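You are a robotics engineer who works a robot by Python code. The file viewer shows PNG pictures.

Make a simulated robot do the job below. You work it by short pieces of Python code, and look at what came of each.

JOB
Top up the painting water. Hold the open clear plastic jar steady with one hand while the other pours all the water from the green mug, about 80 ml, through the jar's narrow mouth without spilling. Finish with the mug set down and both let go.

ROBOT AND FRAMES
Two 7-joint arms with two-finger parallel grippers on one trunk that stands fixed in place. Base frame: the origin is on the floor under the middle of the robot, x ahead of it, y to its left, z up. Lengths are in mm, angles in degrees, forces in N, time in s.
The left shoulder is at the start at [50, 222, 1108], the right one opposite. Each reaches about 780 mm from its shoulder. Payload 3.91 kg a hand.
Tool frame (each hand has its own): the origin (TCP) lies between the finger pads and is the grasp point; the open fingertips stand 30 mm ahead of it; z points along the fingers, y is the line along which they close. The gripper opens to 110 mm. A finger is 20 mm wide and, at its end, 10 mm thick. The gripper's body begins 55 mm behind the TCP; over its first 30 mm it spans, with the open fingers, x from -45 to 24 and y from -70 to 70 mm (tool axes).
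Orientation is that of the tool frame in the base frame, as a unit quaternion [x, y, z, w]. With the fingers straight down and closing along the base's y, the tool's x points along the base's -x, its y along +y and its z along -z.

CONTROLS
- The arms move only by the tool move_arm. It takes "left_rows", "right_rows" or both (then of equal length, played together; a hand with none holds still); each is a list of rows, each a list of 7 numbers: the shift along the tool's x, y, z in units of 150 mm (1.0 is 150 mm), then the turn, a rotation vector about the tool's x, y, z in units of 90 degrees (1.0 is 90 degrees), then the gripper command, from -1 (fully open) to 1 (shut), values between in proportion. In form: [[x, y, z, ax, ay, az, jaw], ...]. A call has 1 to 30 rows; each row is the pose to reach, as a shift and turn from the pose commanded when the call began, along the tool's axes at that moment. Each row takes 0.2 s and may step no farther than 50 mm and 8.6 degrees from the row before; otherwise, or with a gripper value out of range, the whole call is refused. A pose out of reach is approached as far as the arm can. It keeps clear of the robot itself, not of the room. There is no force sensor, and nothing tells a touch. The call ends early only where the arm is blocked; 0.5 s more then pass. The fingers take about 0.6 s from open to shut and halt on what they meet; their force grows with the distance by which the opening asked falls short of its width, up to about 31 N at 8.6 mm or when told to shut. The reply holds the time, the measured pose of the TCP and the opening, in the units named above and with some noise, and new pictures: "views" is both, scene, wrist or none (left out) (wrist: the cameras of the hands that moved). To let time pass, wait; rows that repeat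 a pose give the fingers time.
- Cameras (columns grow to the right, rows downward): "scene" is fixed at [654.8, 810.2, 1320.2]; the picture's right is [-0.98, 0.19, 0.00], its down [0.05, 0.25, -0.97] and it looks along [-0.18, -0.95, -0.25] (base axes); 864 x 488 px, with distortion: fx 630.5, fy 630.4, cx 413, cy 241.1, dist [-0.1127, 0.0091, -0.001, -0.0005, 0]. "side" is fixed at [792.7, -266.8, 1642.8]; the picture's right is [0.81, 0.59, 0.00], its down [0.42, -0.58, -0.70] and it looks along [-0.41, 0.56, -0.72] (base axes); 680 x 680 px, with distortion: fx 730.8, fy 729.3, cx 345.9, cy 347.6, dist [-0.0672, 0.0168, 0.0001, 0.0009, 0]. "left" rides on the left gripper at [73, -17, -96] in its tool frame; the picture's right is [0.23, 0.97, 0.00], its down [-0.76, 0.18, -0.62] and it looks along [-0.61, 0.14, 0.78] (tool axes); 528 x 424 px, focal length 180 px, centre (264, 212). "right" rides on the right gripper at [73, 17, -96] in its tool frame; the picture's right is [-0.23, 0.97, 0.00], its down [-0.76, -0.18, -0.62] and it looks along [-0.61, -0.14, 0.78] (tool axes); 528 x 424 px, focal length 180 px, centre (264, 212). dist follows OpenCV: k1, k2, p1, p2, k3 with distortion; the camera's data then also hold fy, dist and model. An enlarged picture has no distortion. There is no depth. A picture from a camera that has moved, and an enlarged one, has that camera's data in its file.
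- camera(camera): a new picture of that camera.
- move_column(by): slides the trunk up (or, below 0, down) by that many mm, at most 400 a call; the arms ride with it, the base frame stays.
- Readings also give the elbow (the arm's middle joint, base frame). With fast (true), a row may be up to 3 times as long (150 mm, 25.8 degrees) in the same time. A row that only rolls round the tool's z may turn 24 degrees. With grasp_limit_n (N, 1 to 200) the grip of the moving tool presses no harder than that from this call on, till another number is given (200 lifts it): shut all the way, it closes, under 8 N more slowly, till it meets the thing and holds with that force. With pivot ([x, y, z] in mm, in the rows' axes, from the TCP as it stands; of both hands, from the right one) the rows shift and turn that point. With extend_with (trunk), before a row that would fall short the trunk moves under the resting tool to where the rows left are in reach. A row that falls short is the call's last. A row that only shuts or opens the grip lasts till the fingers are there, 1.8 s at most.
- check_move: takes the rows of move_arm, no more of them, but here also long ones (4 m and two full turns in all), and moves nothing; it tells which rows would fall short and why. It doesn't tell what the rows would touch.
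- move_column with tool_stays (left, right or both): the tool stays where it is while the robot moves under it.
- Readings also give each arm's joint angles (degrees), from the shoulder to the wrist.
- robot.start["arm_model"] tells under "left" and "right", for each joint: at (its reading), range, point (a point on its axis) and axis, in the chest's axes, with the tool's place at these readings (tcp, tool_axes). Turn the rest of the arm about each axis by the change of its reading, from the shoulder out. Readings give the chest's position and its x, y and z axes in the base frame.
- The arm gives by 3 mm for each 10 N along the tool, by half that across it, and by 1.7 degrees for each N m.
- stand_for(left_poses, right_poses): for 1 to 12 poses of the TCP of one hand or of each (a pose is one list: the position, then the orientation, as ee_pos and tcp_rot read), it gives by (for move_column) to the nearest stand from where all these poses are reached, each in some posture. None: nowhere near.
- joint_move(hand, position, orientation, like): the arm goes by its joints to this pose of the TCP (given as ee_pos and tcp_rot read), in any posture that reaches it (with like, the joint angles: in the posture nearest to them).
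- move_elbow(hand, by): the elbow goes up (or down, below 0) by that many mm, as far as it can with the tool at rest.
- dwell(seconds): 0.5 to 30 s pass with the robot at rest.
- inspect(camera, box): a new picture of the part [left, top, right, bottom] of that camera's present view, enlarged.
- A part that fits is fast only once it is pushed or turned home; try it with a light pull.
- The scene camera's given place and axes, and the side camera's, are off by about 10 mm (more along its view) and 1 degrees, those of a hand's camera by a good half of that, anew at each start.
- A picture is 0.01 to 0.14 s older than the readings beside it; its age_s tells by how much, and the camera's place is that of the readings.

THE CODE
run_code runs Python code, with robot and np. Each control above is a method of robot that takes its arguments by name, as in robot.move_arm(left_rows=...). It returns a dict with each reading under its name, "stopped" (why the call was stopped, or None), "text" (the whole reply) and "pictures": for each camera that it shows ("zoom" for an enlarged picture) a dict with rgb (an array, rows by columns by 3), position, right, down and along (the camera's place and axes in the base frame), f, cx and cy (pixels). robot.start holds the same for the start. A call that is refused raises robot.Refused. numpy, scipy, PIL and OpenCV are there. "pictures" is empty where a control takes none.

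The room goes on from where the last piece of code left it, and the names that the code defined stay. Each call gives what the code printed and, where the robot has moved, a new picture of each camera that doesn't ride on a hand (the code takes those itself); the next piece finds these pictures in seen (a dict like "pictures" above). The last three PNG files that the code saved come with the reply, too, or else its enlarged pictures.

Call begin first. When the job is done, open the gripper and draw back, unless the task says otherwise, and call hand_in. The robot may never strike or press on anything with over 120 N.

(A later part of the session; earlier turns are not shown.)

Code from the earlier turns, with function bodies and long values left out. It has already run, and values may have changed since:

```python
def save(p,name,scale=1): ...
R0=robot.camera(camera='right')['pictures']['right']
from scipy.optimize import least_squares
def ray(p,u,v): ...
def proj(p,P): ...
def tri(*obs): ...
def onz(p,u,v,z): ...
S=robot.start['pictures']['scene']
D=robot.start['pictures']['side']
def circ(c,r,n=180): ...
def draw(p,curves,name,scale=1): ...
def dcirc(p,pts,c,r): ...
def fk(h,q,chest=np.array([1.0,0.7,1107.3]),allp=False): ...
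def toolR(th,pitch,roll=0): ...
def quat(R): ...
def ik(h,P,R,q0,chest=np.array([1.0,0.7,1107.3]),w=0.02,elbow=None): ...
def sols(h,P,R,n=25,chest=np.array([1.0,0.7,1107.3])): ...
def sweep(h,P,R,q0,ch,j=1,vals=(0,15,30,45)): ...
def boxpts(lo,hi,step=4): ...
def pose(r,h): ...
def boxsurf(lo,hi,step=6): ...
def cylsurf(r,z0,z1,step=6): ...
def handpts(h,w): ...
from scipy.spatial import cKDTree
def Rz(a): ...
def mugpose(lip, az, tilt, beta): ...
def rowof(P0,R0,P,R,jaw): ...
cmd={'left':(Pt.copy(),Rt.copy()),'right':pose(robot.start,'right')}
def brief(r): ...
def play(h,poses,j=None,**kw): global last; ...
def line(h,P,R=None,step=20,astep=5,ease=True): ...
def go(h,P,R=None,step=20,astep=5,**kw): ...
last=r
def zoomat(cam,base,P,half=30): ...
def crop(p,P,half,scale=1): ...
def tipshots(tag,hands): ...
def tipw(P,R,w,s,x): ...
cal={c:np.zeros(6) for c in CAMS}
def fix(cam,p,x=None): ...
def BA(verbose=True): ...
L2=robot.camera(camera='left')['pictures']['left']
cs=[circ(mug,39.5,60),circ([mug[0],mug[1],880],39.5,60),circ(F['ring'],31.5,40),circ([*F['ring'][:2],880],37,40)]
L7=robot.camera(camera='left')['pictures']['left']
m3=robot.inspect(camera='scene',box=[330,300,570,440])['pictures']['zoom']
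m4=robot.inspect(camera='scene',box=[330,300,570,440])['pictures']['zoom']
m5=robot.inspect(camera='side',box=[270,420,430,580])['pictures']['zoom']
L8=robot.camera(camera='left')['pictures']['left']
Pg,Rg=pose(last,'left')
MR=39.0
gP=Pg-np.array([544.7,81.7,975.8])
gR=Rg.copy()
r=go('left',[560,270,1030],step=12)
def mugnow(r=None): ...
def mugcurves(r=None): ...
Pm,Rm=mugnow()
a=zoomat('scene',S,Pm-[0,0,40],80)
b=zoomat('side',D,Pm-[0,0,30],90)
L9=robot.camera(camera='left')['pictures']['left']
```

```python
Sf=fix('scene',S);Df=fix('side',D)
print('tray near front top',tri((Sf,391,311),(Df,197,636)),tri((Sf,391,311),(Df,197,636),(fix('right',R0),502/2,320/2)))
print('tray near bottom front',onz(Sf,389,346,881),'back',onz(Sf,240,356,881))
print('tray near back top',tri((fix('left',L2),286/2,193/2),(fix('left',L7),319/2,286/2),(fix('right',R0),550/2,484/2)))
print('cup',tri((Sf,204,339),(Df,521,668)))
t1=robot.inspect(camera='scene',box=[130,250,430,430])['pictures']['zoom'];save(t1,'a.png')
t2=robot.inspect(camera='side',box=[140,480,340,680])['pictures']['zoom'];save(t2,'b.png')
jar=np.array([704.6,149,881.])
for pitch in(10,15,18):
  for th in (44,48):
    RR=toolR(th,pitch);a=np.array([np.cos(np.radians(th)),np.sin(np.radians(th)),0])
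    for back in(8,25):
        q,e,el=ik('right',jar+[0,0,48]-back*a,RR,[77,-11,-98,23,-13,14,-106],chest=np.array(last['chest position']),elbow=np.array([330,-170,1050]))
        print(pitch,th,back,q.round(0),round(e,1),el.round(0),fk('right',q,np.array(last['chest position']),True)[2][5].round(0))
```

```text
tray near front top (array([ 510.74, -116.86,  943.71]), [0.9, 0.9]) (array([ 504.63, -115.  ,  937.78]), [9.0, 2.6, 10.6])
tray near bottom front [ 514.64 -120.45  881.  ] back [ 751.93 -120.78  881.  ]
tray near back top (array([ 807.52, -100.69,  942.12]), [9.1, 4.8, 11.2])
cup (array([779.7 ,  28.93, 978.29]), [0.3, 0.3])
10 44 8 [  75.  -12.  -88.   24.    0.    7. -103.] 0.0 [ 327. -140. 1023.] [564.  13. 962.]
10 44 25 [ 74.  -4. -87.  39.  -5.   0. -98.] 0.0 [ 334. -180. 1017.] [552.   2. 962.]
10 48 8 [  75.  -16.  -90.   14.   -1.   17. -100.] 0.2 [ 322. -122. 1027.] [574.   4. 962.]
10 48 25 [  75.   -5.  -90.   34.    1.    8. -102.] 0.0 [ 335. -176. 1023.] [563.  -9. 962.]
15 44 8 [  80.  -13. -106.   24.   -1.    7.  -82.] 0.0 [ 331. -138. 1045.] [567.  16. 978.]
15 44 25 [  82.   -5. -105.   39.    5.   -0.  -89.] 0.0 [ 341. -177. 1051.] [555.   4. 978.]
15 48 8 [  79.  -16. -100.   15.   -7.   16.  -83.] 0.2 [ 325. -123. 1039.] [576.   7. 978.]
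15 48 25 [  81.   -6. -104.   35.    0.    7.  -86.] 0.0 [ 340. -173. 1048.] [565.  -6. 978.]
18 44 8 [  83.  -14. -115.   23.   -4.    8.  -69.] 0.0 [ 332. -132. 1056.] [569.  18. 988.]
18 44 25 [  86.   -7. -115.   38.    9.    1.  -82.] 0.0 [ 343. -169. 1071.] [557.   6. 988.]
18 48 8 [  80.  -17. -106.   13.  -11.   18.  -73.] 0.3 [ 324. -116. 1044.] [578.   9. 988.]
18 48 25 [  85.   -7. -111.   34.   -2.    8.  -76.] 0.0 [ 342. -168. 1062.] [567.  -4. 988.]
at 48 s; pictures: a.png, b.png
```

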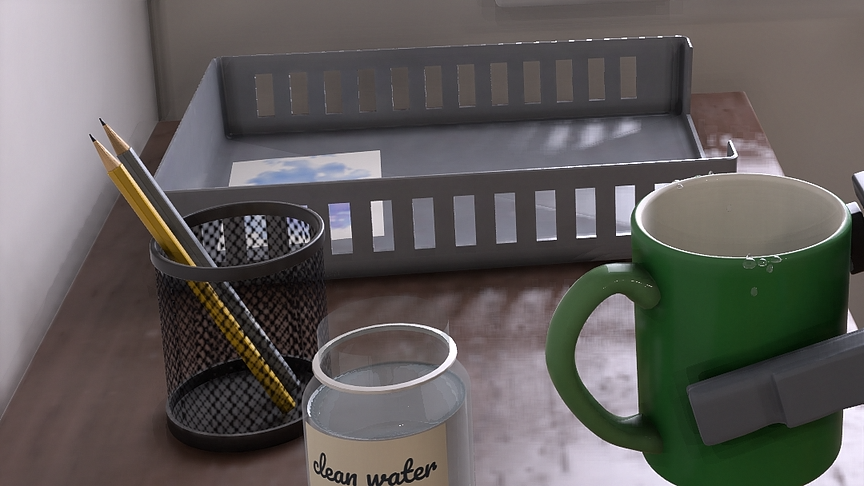

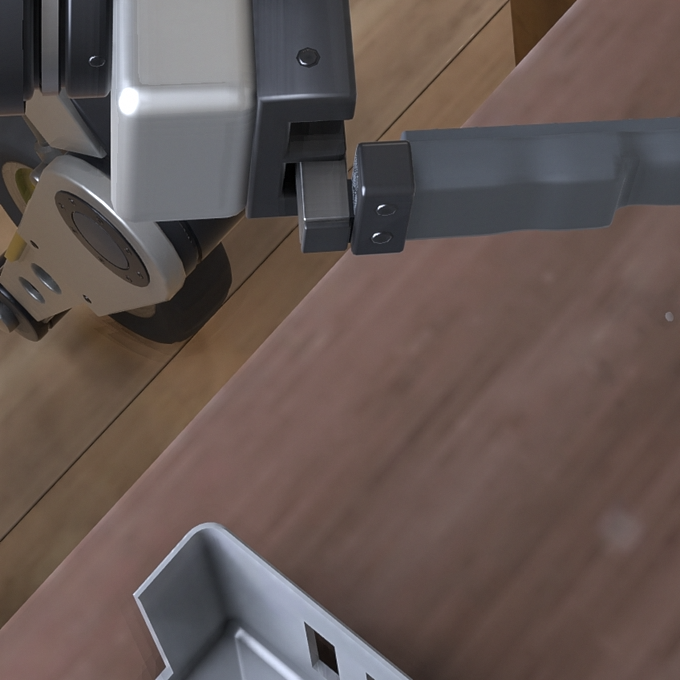

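```python
r=robot.move_column(by=-50,tool_stays='both');last=r;brief(r)
TH=45;RRt=toolR(TH,14);aR=np.array([np.cos(np.radians(TH)),np.sin(np.radians(TH)),0])
P0,R0_=cmd['right']
way=[jar+[0,0,170]-45*aR,jar+[0,0,50]-28*aR,jar+[0,0,48]-8*aR]
print(robot.check_move(right_rows=[rowof(P0,R0_,w,RRt,-1) for w in way])['text'])
r=go('right',way[0],RRt,step=25);brief(r)
R2=robot.camera(camera='right')['pictures']['right']
jc=[circ((704.6,149,968.7),31,50),circ((704.6,149,982),28,50),circ((704.6,149,885),36,50)]
draw(fix('right',R2),jc,'a.png',2)
```

```text
left [560.6, 270.5, 1029.1] [-0.001, 0.794, 0.001, 0.607] w 77.3 q [69.0, 63.1, -58.9, 119.1, 25.0, -60.7, 62.5] el [191.8, 481.0, 1003.7]
right [580.4, -20.5, 1191.3] [0.706, 0.301, 0.59, -0.251] w 110.0 q [122.1, 34.6, -102.0, 89.9, -89.3, 18.8, 25.6] el [267.4, -375.5, 1182.0]
t 48.9 chest [0.8, -0.3, 1048.6] stopped None []
every row is in reach
left [559.8, 269.5, 1029.7] [-0.001, 0.794, 0.001, 0.607] w 77.3 q [69.2, 63.0, -58.8, 119.0, 25.3, -60.8, 62.3] el [196.7, 482.3, 1002.7]
right [672.0, 117.2, 1050.5] [0.729, 0.302, 0.568, -0.235] w 110.0 q [104.0, 3.1, -106.8, 55.3, -92.5, 10.2, 23.8] el [339.7, -219.2, 1114.8]
t 51.9 chest [0.4, -0.2, 1046.6] stopped None []
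at 52 s; pictures: scene, side, a.png
```

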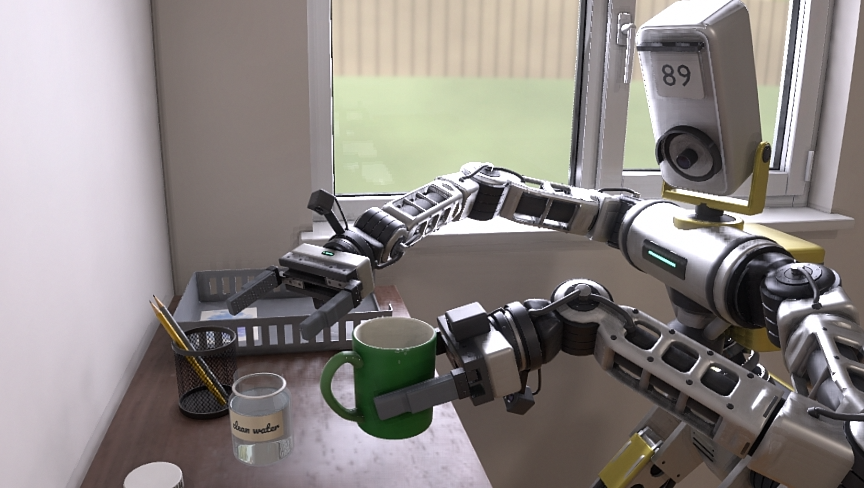

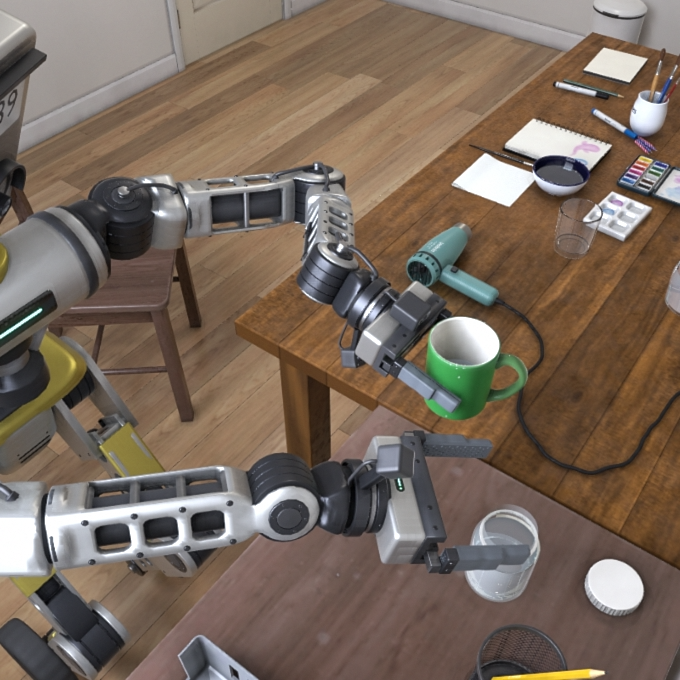

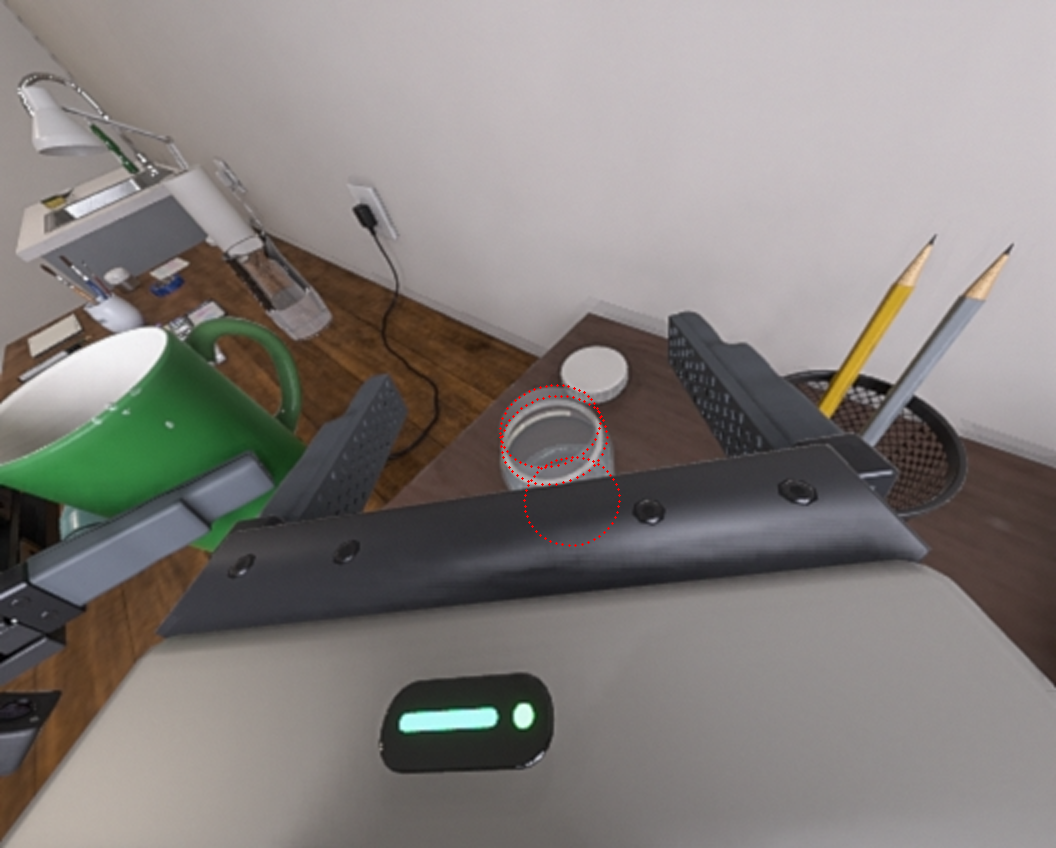

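```python
r=go('right',jar+[0,0,105]-40*aR,step=12);brief(r)
R3=robot.camera(camera='right')['pictures']['right']
draw(fix('right',R3),jc,'a.png',2)
```

```text
left [559.8, 269.5, 1029.7] [-0.001, 0.794, 0.001, 0.607] w 77.3 q [68.8, 63.1, -58.9, 119.1, 24.9, -60.6, 62.6] el [193.7, 481.6, 1003.8]
right [676.6, 119.8, 986.2] [0.728, 0.302, 0.569, -0.235] w 110.0 q [94.0, 2.9, -102.4, 54.2, -116.4, 8.4, 37.7] el [347.3, -216.2, 1068.8]
t 53.9 chest [-0.2, 0.7, 1049.4] stopped None []
at 54 s; pictures: scene, side, a.png
```

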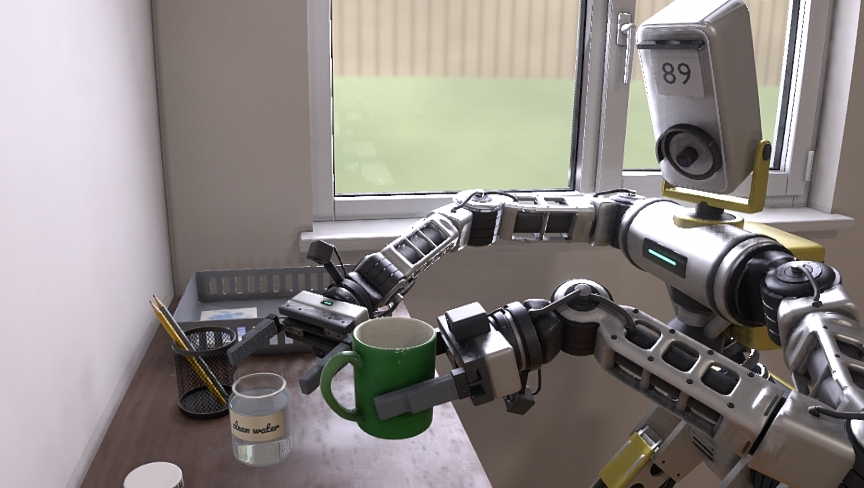

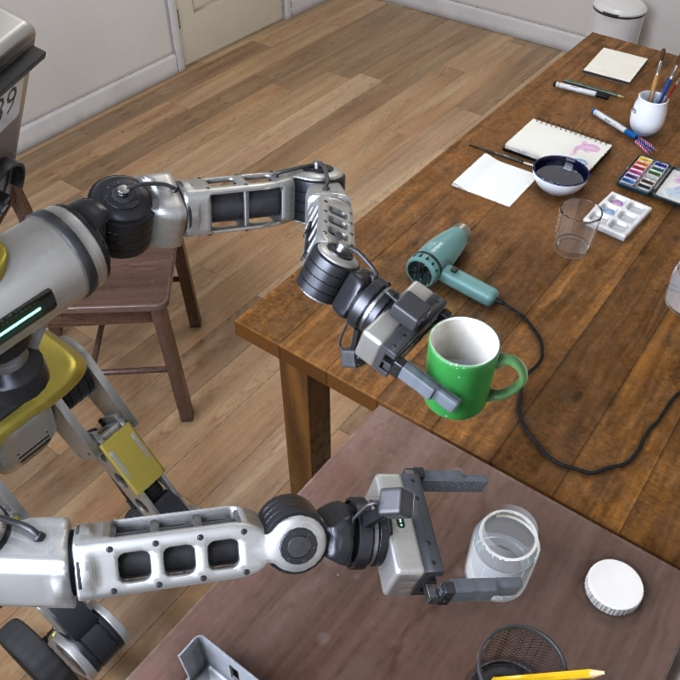

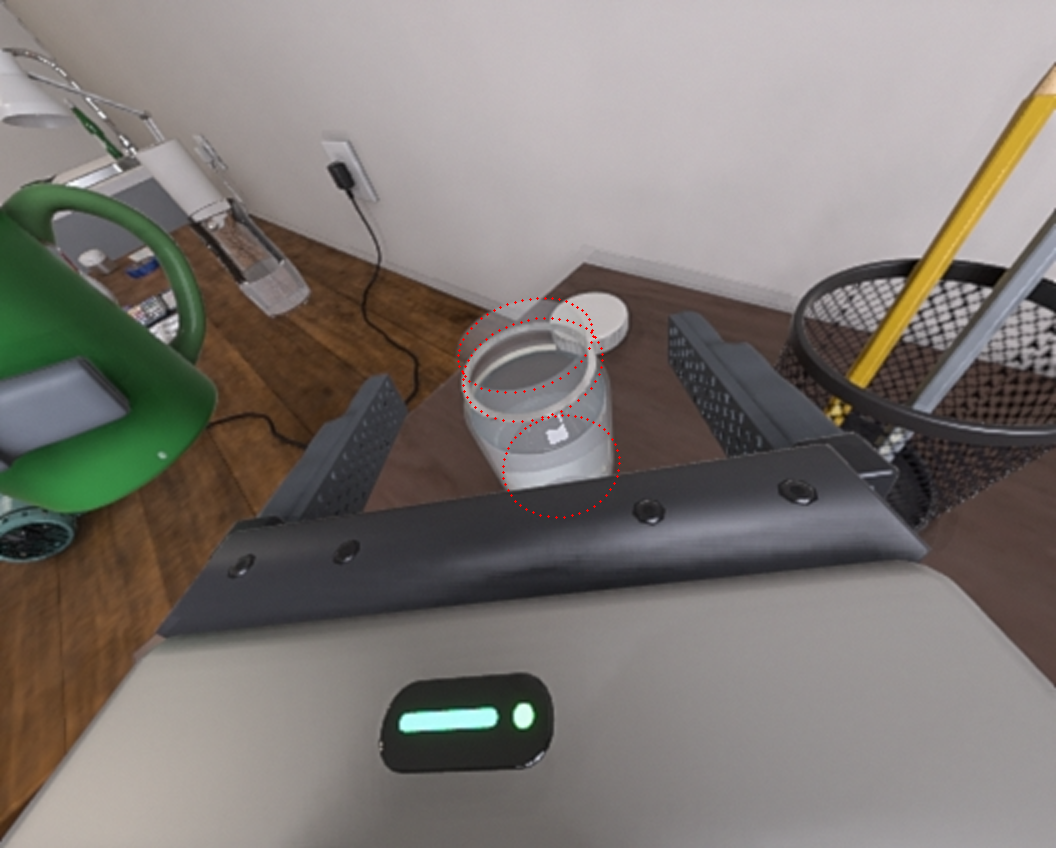

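```python
r=go('right',jar+[0,0,52]-30*aR,step=10);brief(r)
R4=robot.camera(camera='right')['pictures']['right']
r=go('right',jar+[-0.5,0.5,48]-9*aR,step=8);brief(r)
R5=robot.camera(camera='right')['pictures']['right']
draw(fix('right',R5),jc,'a.png',2)
j1=zoomat('scene',S,jar+[0,0,70],70);j2=zoomat('side',D,jar+[0,0,60],85)
draw(fix('scene',j1),jc,'b.png');draw(fix('side',j2),jc,'c.png')
```

```text
left [559.9, 269.5, 1029.6] [-0.001, 0.794, 0.001, 0.607] w 77.3 q [68.8, 63.1, -58.9, 119.1, 24.9, -60.6, 62.6] el [193.7, 481.6, 1003.8]
right [683.6, 129.0, 931.6] [0.729, 0.303, 0.568, -0.235] w 110.0 q [87.6, -1.3, -103.3, 46.3, -116.8, 3.5, 34.7] el [348.2, -195.2, 1032.2]
t 56.0 chest [-0.2, 0.7, 1049.4] stopped None []
left [559.8, 269.5, 1029.7] [-0.001, 0.794, 0.001, 0.607] w 77.3 q [68.8, 63.0, -58.9, 119.1, 24.8, -60.6, 62.6] el [193.7, 481.6, 1003.8]
right [698.8, 142.2, 929.9] [0.728, 0.303, 0.568, -0.235] w 110.0 q [94.0, -13.1, -134.4, 32.5, -108.9, -9.4, 58.5] el [338.3, -142.0, 1057.1]
t 57.4 chest [-0.2, 0.8, 1049.4] stopped None []
at 57 s; pictures: scene, side, a.png, b.png, c.png
```

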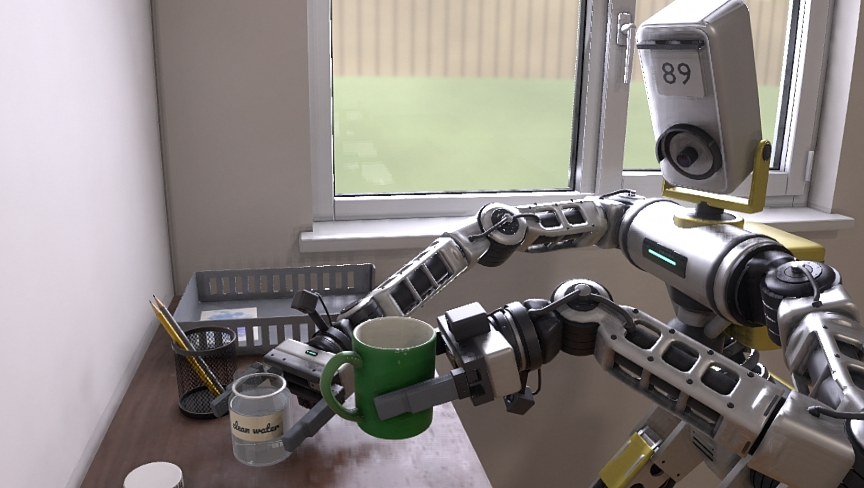

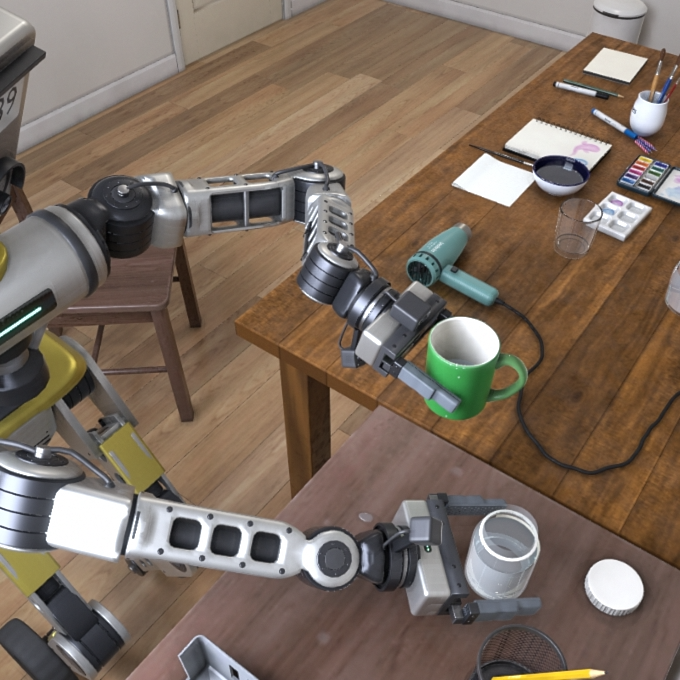

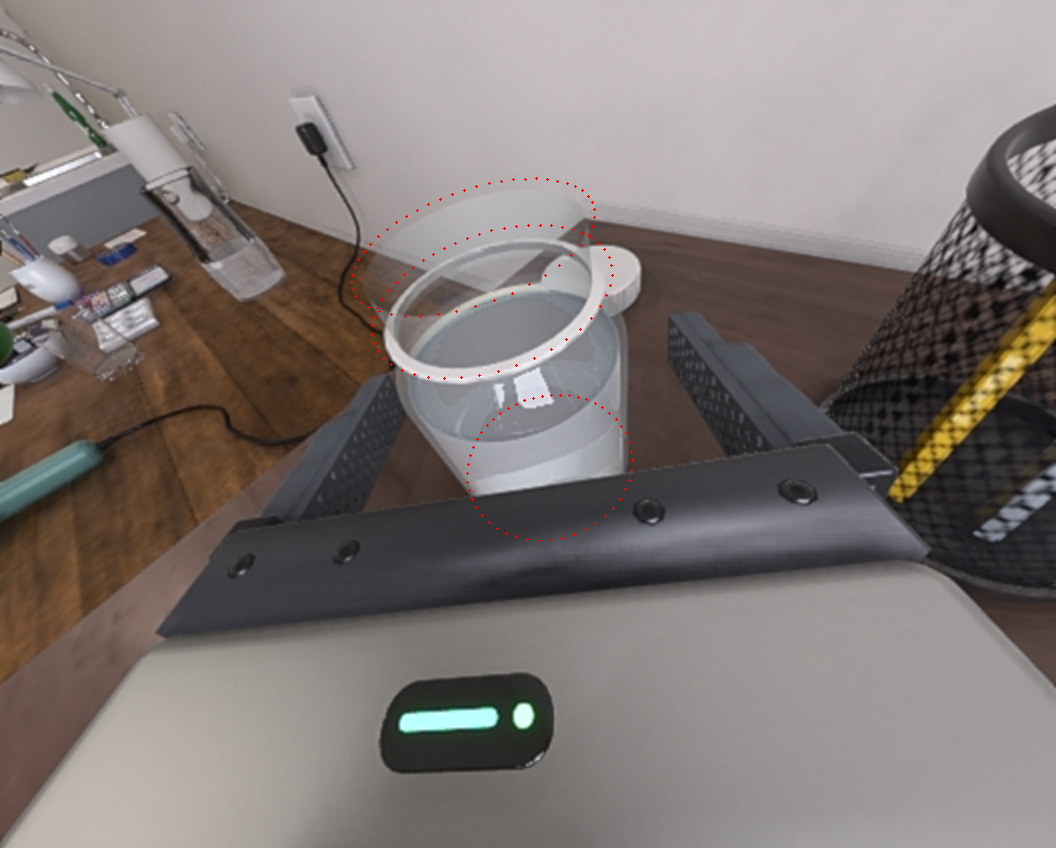

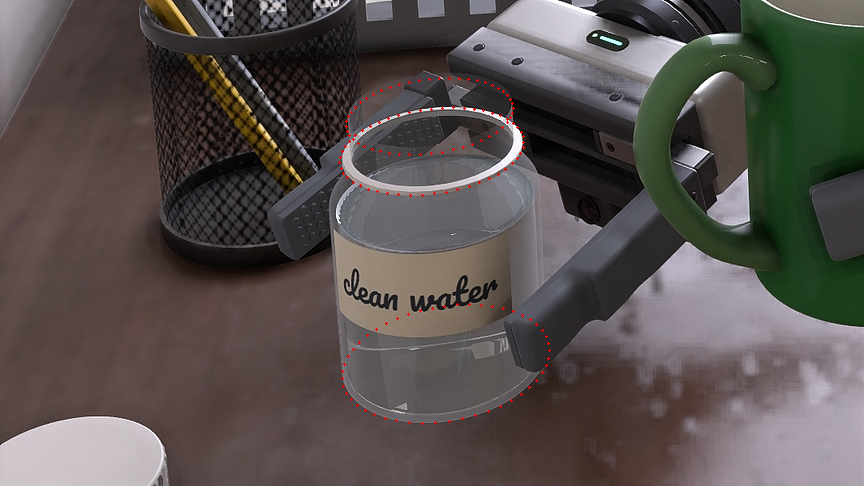

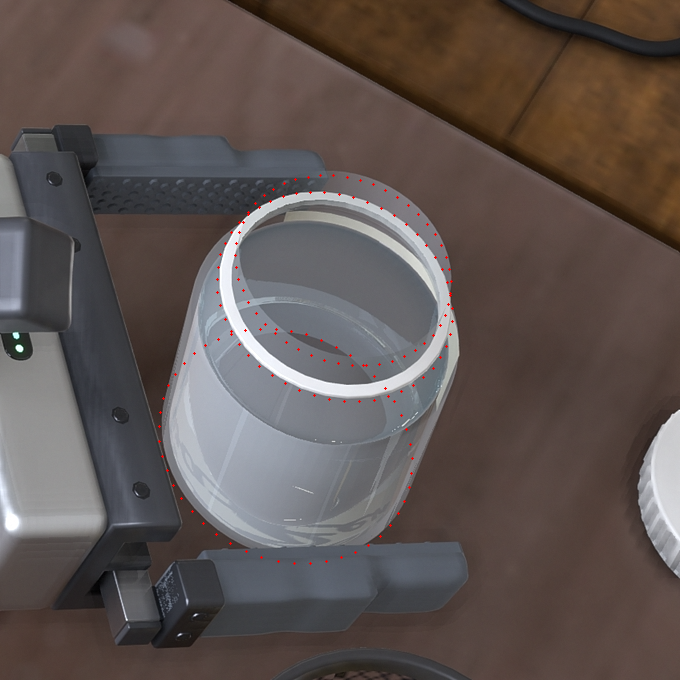

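```python
r=play('right',[cmd['right']]*3,j=1-2*84/110);brief(r)
r=play('right',[cmd['right']]*8,j=1,grasp_limit_n=6);brief(r)
r=play('right',[cmd['right']]*4,j=1,grasp_limit_n=12);brief(r)
R6=robot.camera(camera='right')['pictures']['right']
R6z=robot.inspect(camera='right',box=[150,70,350,260])['pictures']['zoom']
j1=zoomat('scene',S,jar+[0,0,70],55);j2=zoomat('side',D,jar+[0,0,60],70)
save(R6z,'a.png',2);save(j1,'b.png',1.3);save(j2,'c.png',1.3)
print(R6z['rgb'].shape)
```

```text
left [559.8, 269.6, 1029.7] [-0.001, 0.794, 0.001, 0.607] w 77.3 q [68.8, 63.1, -58.9, 119.1, 24.9, -60.6, 62.6] el [193.7, 481.6, 1003.8]
right [698.9, 142.5, 929.7] [0.728, 0.303, 0.568, -0.235] w 84.0 q [94.0, -13.3, -134.7, 32.2, -109.1, -9.5, 59.1] el [336.4, -139.2, 1056.3]
t 58.3 chest [-0.2, 0.7, 1049.4] stopped None []
left [559.7, 269.5, 1029.8] [-0.001, 0.794, 0.001, 0.607] w 77.3 q [68.8, 63.1, -58.9, 119.1, 24.8, -60.6, 62.6] el [193.7, 481.6, 1003.8]
right [698.8, 142.6, 929.7] [0.728, 0.303, 0.568, -0.235] w 71.5 q [94.1, -13.4, -135.2, 32.1, -109.1, -9.6, 59.6] el [335.0, -138.7, 1056.4]
t 61.1 chest [-0.4, 0.7, 1049.4] stopped None []
left [559.7, 269.5, 1029.8] [-0.001, 0.794, 0.001, 0.607] w 77.3 q [68.8, 63.1, -58.9, 119.1, 24.9, -60.6, 62.6] el [193.7, 481.6, 1003.8]
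right [699.0, 142.7, 929.7] [0.729, 0.304, 0.567, -0.234] w 71.5 q [94.0, -13.5, -135.3, 31.9, -109.2, -9.7, 59.7] el [335.2, -138.3, 1055.9]
t 62.0 chest [-0.4, 0.7, 1049.4] stopped None []
(424, 528, 3)
at 62 s; pictures: scene, side, a.png, b.png, c.png
```

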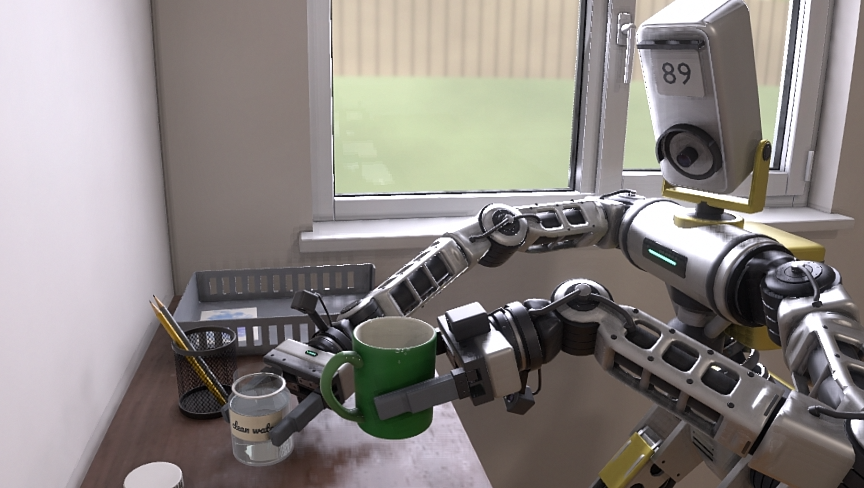

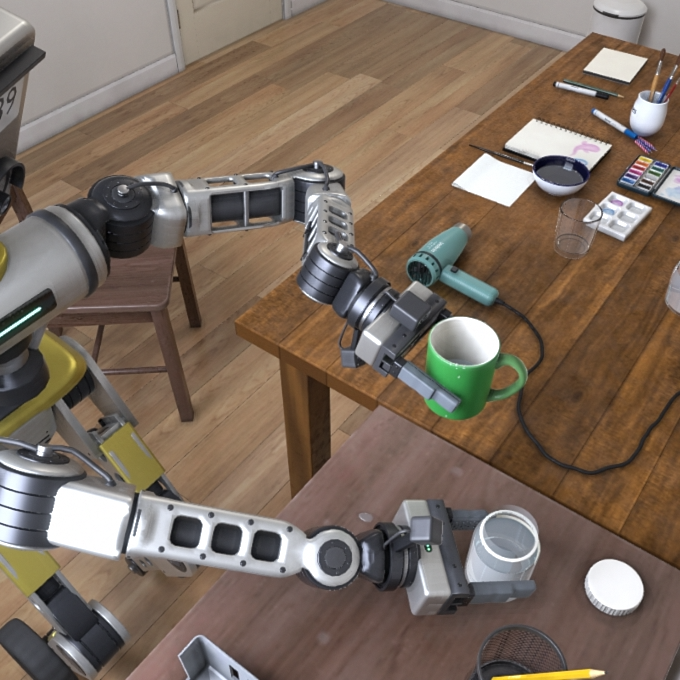

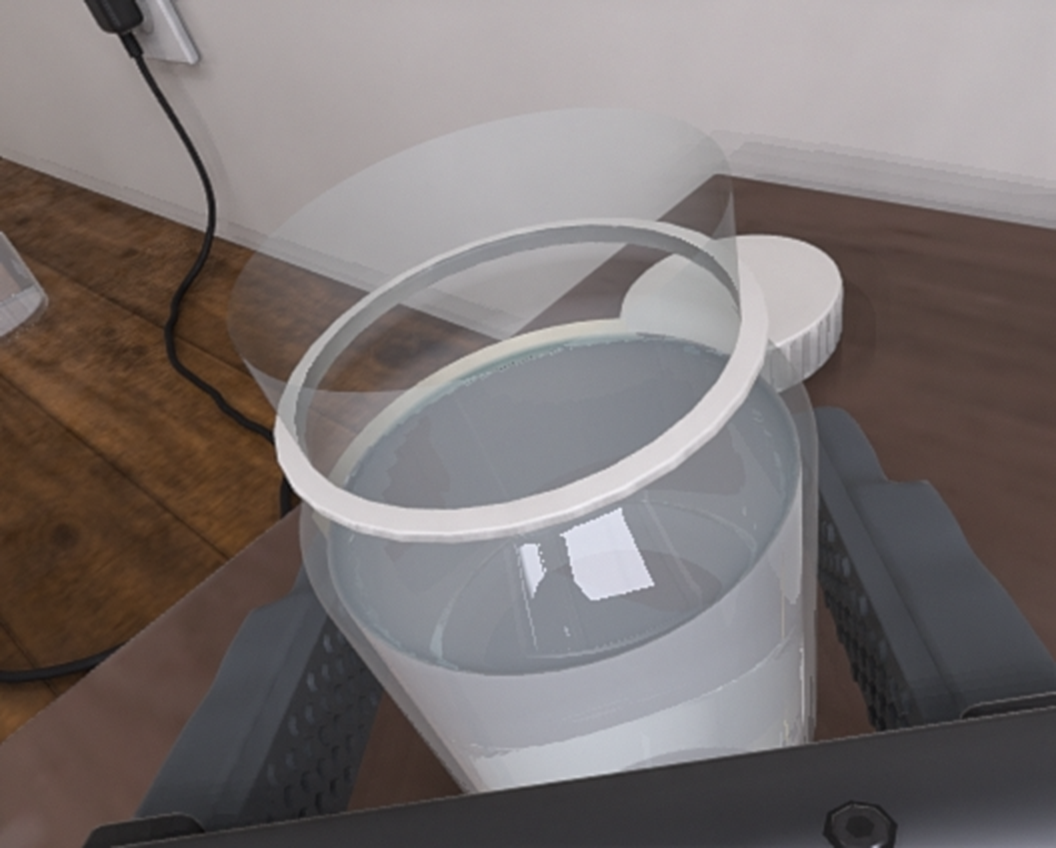

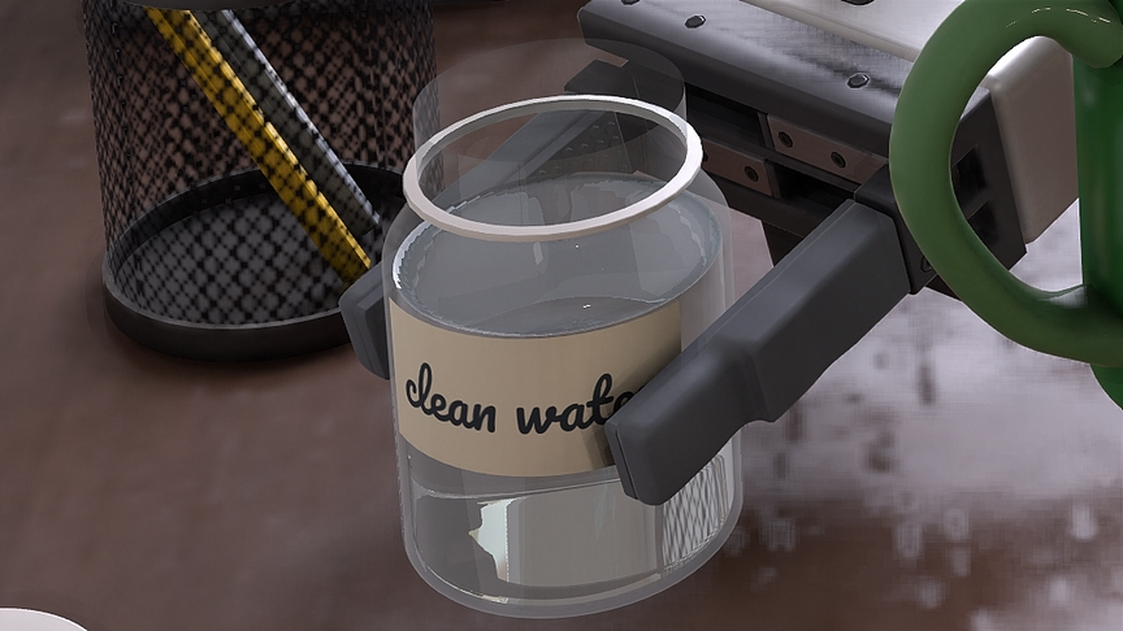

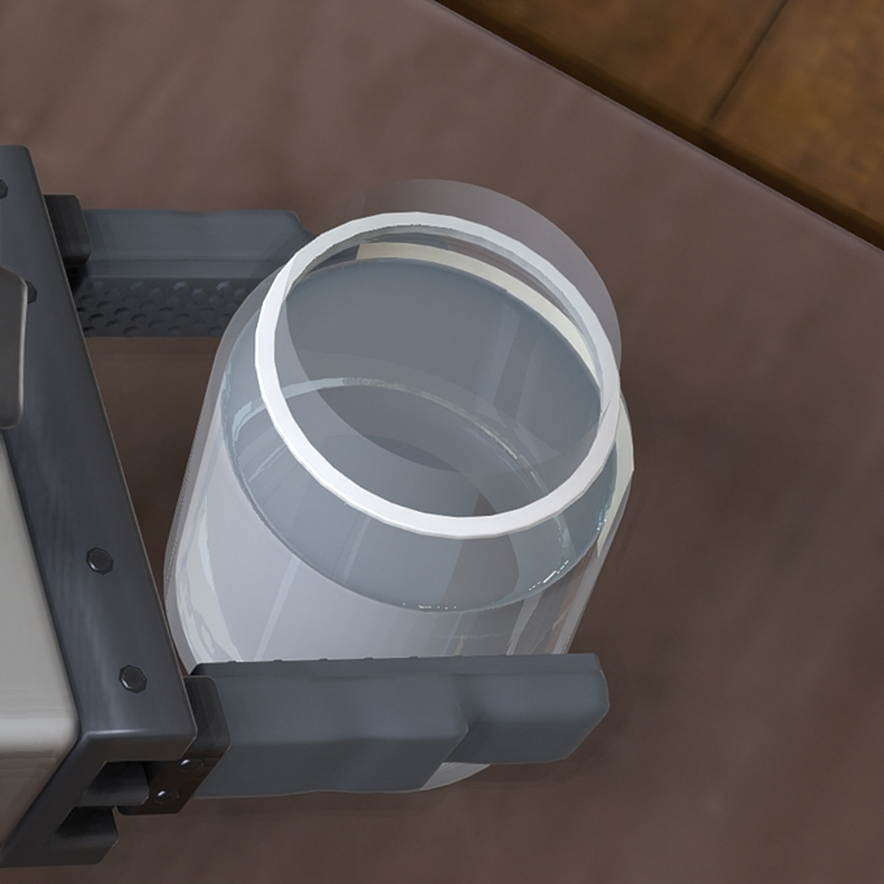

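```python
def pts(l,s): return (np.array(l,float)+.5)/s-.5
rimobs=[('right',R6z,pts([(229,315),(240,358),(350,392),(270,235),(350,175),(450,130),(550,110),(620,108),(690,125),(725,155),(733,185)],2)),
('scene',j1,pts([(413,115),(440,75),(500,48),(560,38),(620,42),(670,60),(686,88)],1.3)),
('side',j2,pts([(345,210),(390,186),(440,179),(500,192),(560,229),(600,282),(621,345),(490,475),(400,457),(340,412),(297,350),(286,305)],1.3))]
watobs=[('right',R6z,pts([(330,560),(345,605),(400,655),(480,675),(600,660),(700,610),(780,520),(800,450),(775,390),(700,345),(620,333),(500,360),(400,420)],2)),
('scene',j1,pts([(395,275),(420,310),(520,335),(620,325),(700,285),(722,240)],1.3)),
('side',j2,pts([(225,400),(260,510),(350,585),(450,611),(540,590),(600,530),(300,285),(400,258),(520,300)],1.3))]
def f(x):
    e=[]
    for obs,z,r_ in((rimobs,x[2],x[3]),(watobs,x[4],x[5])):
        for c,p,P in obs:
            cc=cal[c]+(np.r_[x[6:9],0,0,0] if c=='right' else 0)
            e+=dcirc(fix(c,p,cc),P,(x[0],x[1],z),r_)
    return np.r_[e,x[6:9]/2]
s=least_squares(f,[705,149,982,28,945,34,0,0,0],loss='soft_l1',diff_step=None,x_scale=1);print(s.x,np.sqrt(np.mean(s.fun**2)))
JX=s.x.copy();cal['right'][:3]+=JX[6:9]
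mouth=JX[:3].copy()
jc=[circ(mouth,JX[3],50),circ((JX[0],JX[1],JX[4]),JX[5],50)]
draw(fix('right',R6z),jc,'a.png',1.5);draw(fix('side',j2),jc,'b.png')
jar=np.array([JX[0],JX[1],881.]);JH=mouth[2]-881
jarpts=np.vstack([cylsurf(36,0,76,2),cylsurf(31,76,89,2),cylsurf(28,89,JH,1.5)])
mugpts=cylsurf(MR,-95,0,2);HL=handpts('left',77.5);HR=handpts('right',71.5)
PR,RR=pose(last,'right');tR=cKDTree(HR@RR.T+PR);tJ=cKDTree(jarpts+jar)
# water volume against tilt
gx,gy=np.meshgrid(np.linspace(-35.5,35.5,200),np.linspace(-35.5,35.5,200));mk=gx**2+gy**2<35.5**2
for t in(55,60,65,70,75,80,85,88):
    hgt=np.clip(89-(35.5-gx)*np.tan(np.radians(t)),0,None);print(t,round((hgt*mk).sum()*(71/199)**2/1000,1),end='; ')
print()
AZ=-105;BETA=20
def pourpose(tilt,back,up,side=0):
    p=np.array([np.cos(np.radians(AZ)),np.sin(np.radians(AZ)),0]);n=np.array([-p[1],p[0],0])
    Pm,Rm=mugpose(mouth+[0,0,up]-p*back+n*side,AZ,tilt,BETA);return Pm+Rm@gP,Rm@gR
def clear(P,R):
    Rm=R@gR.T;Pm=P-Rm@gP;H=HL@R.T+P;M=mugpts@Rm.T+Pm
    return 'hand-hand %.0f hand-jar %.0f mug-hand %.0f mug-jar %.1f low %.0f'%(tR.query(H)[0].min(),tJ.query(H)[0].min(),tR.query(M)[0].min(),tJ.query(M)[0].min(),H[:,2].min()-881)
q=last['left_joint angles']
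for tilt,back,up in((0,70,90),(30,40,60),(45,20,38),(55,10,24),(60,10,20),(65,10,16),(70,10,14),(80,9,10),(90,8,8),(100,6,8),(115,4,8)):
    P,R=pourpose(tilt,back,up);q,e,el=ik('left',P,R,q,chest=np.array(last['chest position']))
    print(tilt,P.round(0),clear(P,R),q.round(0),round(e,1))
```

```text
[705.06 149.26 984.52  27.34 949.05  33.22   0.12  -1.43  -5.34] 1.6439623587110272
55 152.8; 60 121.2; 65 92.0; 70 65.9; 75 42.9; 80 23.5; 85 8.4; 88 2.1; 
0 [ 729.  258. 1027.] hand-hand 83 hand-jar 38 mug-hand 58 mug-jar 40.2 low 72 [ 70.  28. -27.  50.  82. -51. -42.] 0.0
30 [ 726.  247. 1024.] hand-hand 59 hand-jar 25 mug-hand 59 mug-jar 40.4 low 80 [ 72.  30. -37.  59.  65. -50. -45.] 0.0
45 [ 722.  231. 1018.] hand-hand 45 hand-jar 14 mug-hand 53 mug-jar 21.2 low 86 [ 72.  31. -42.  66.  54. -50. -44.] 0.0
55 [ 719.  221. 1015.] hand-hand 37 hand-jar 8 mug-hand 49 mug-jar 9.4 low 79 [ 72.  31. -46.  69.  46. -51. -44.] 0.0
60 [ 719.  220. 1016.] hand-hand 39 hand-jar 11 mug-hand 51 mug-jar 8.4 low 79 [ 73.  31. -47.  70.  43. -51. -44.] 0.0
65 [ 718.  219. 1017.] hand-hand 39 hand-jar 13 mug-hand 53 mug-jar 7.0 low 79 [ 73.  31. -49.  71.  40. -52. -45.] 0.0
70 [ 718.  217. 1021.] hand-hand 39 hand-jar 15 mug-hand 55 mug-jar 7.0 low 82 [ 74.  31. -51.  72.  37. -53. -46.] 0.0
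80 [ 717.  212. 1027.] hand-hand 37 hand-jar 18 mug-hand 59 mug-jar 6.6 low 89 [ 75.  30. -54.  74.  31. -54. -48.] 0.0
90 [ 715.  205. 1034.] hand-hand 37 hand-jar 21 mug-hand 58 mug-jar 8.0 low 96 [ 77.  30. -57.  75.  25. -56. -50.] 0.0
100 [ 712.  195. 1041.] hand-hand 36 hand-jar 21 mug-hand 57 mug-jar 11.7 low 104 [ 78.  29. -61.  77.  19. -58. -52.] 0.0
115 [ 708.  180. 1050.] hand-hand 25 hand-jar 23 mug-hand 38 mug-jar 15.2 low 108 [ 80.  28. -66.  78.  10. -60. -56.] 0.0
at 62 s; pictures: a.png, b.png
```

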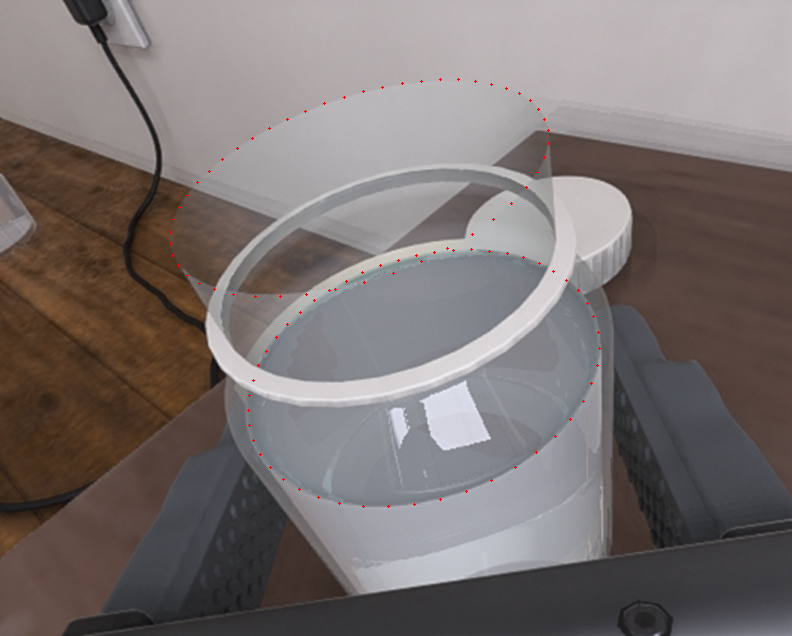

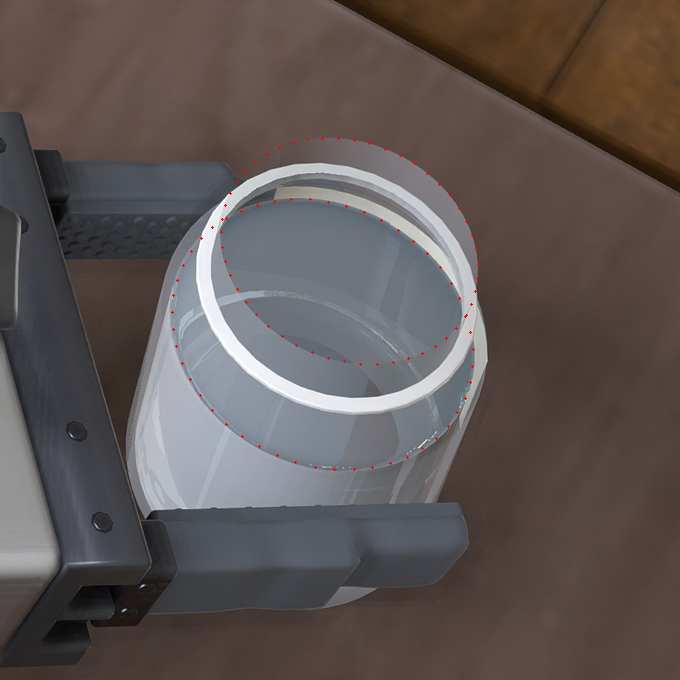

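```python
from scipy.interpolate import PchipInterpolator
KT=[0,30,45,55,60,65,70,80,90,100,115]
fb=PchipInterpolator(KT,[70,40,22,13,11,10,10,9,8,6,4]);fu=PchipInterpolator(KT,[90,62,42,28,22,17,14,10,8,7,7])
OFF=np.zeros(3)
def pp(t):
    P,R=pourpose(t,float(fb(t)),float(fu(t)));return P+OFF,R
path=line('left',*pp(0),step=10,astep=3)
print(len(path))
for P,R in path[::5]: print(clear(P,R))
r=play('left',path);brief(r)
def ss(n): s=np.arange(1,n+1)/n;return s*s*(3-2*s)
r=play('left',[pp(t) for t in 45*ss(25)]);brief(r)
def look(lipdraw=True):
    global V
    Pm,Rm=mugnow();c=[circ((0,0,0),MR,60)@Rm.T+Pm,circ(mouth,JX[3],40)]
    rim=circ((0,0,0),MR,360)@Rm.T+Pm;lip=rim[np.argmin(rim[:,2])]
    print('tilt',round(np.degrees(np.arccos(Rm[2,2])),1),'lip-mouth',lip-mouth)
    a=robot.inspect(camera='right',box=[90,10,370,235])['pictures']['zoom']
    b=zoomat('side',D,mouth+[0,10,20],85);s=zoomat('scene',S,mouth+[0,10,10],80)
    V={'right':a,'side':b,'scene':s}
    if not lipdraw:c=[]
    draw(fix('right',a),c,'a.png',1.8);draw(fix('side',b),c,'b.png',1.2);draw(fix('scene',s),c,'c.png',1.2)
look()
```

```text
26
hand-hand 83 hand-jar 114 mug-hand 84 mug-jar 111.8 low 76
hand-hand 75 hand-jar 97 mug-hand 75 mug-jar 94.8 low 75
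hand-hand 73 hand-jar 68 mug-hand 66 mug-jar 66.5 low 74
hand-hand 76 hand-jar 44 mug-hand 54 mug-jar 44.7 low 73
hand-hand 80 hand-jar 36 mug-hand 55 mug-jar 38.7 low 73
hand-hand 83 hand-jar 38 mug-hand 58 mug-jar 40.2 low 72
left [728.7, 256.9, 1025.4] [0.237, 0.757, -0.18, 0.582] w 77.3 q [78.4, 36.4, -56.2, 50.8, 107.8, -38.9, -43.1] el [295.4, 386.4, 1013.2]
right [699.1, 142.7, 929.7] [0.729, 0.304, 0.567, -0.234] w 71.5 q [93.7, -13.6, -135.3, 31.7, -109.2, -9.7, 59.5] el [336.0, -135.6, 1056.7]
t 67.5 chest [-0.5, 0.6, 1052.0] stopped None []
left [722.5, 232.7, 1021.3] [0.453, 0.71, 0.133, 0.523] w 77.2 q [88.4, 38.5, -76.1, 65.2, 71.6, -36.5, -34.1] el [291.4, 393.1, 1045.4]
right [699.1, 142.7, 929.7] [0.729, 0.304, 0.567, -0.234] w 71.5 q [94.1, -13.5, -135.4, 32.0, -109.2, -9.7, 59.9] el [336.1, -140.6, 1052.6]
t 72.6 chest [-0.0, 0.7, 1049.0] stopped None []
tilt 44.8 lip-mouth [ 6.1  21.36 41.82]
at 73 s; pictures: scene, side, a.png, b.png, c.png
```

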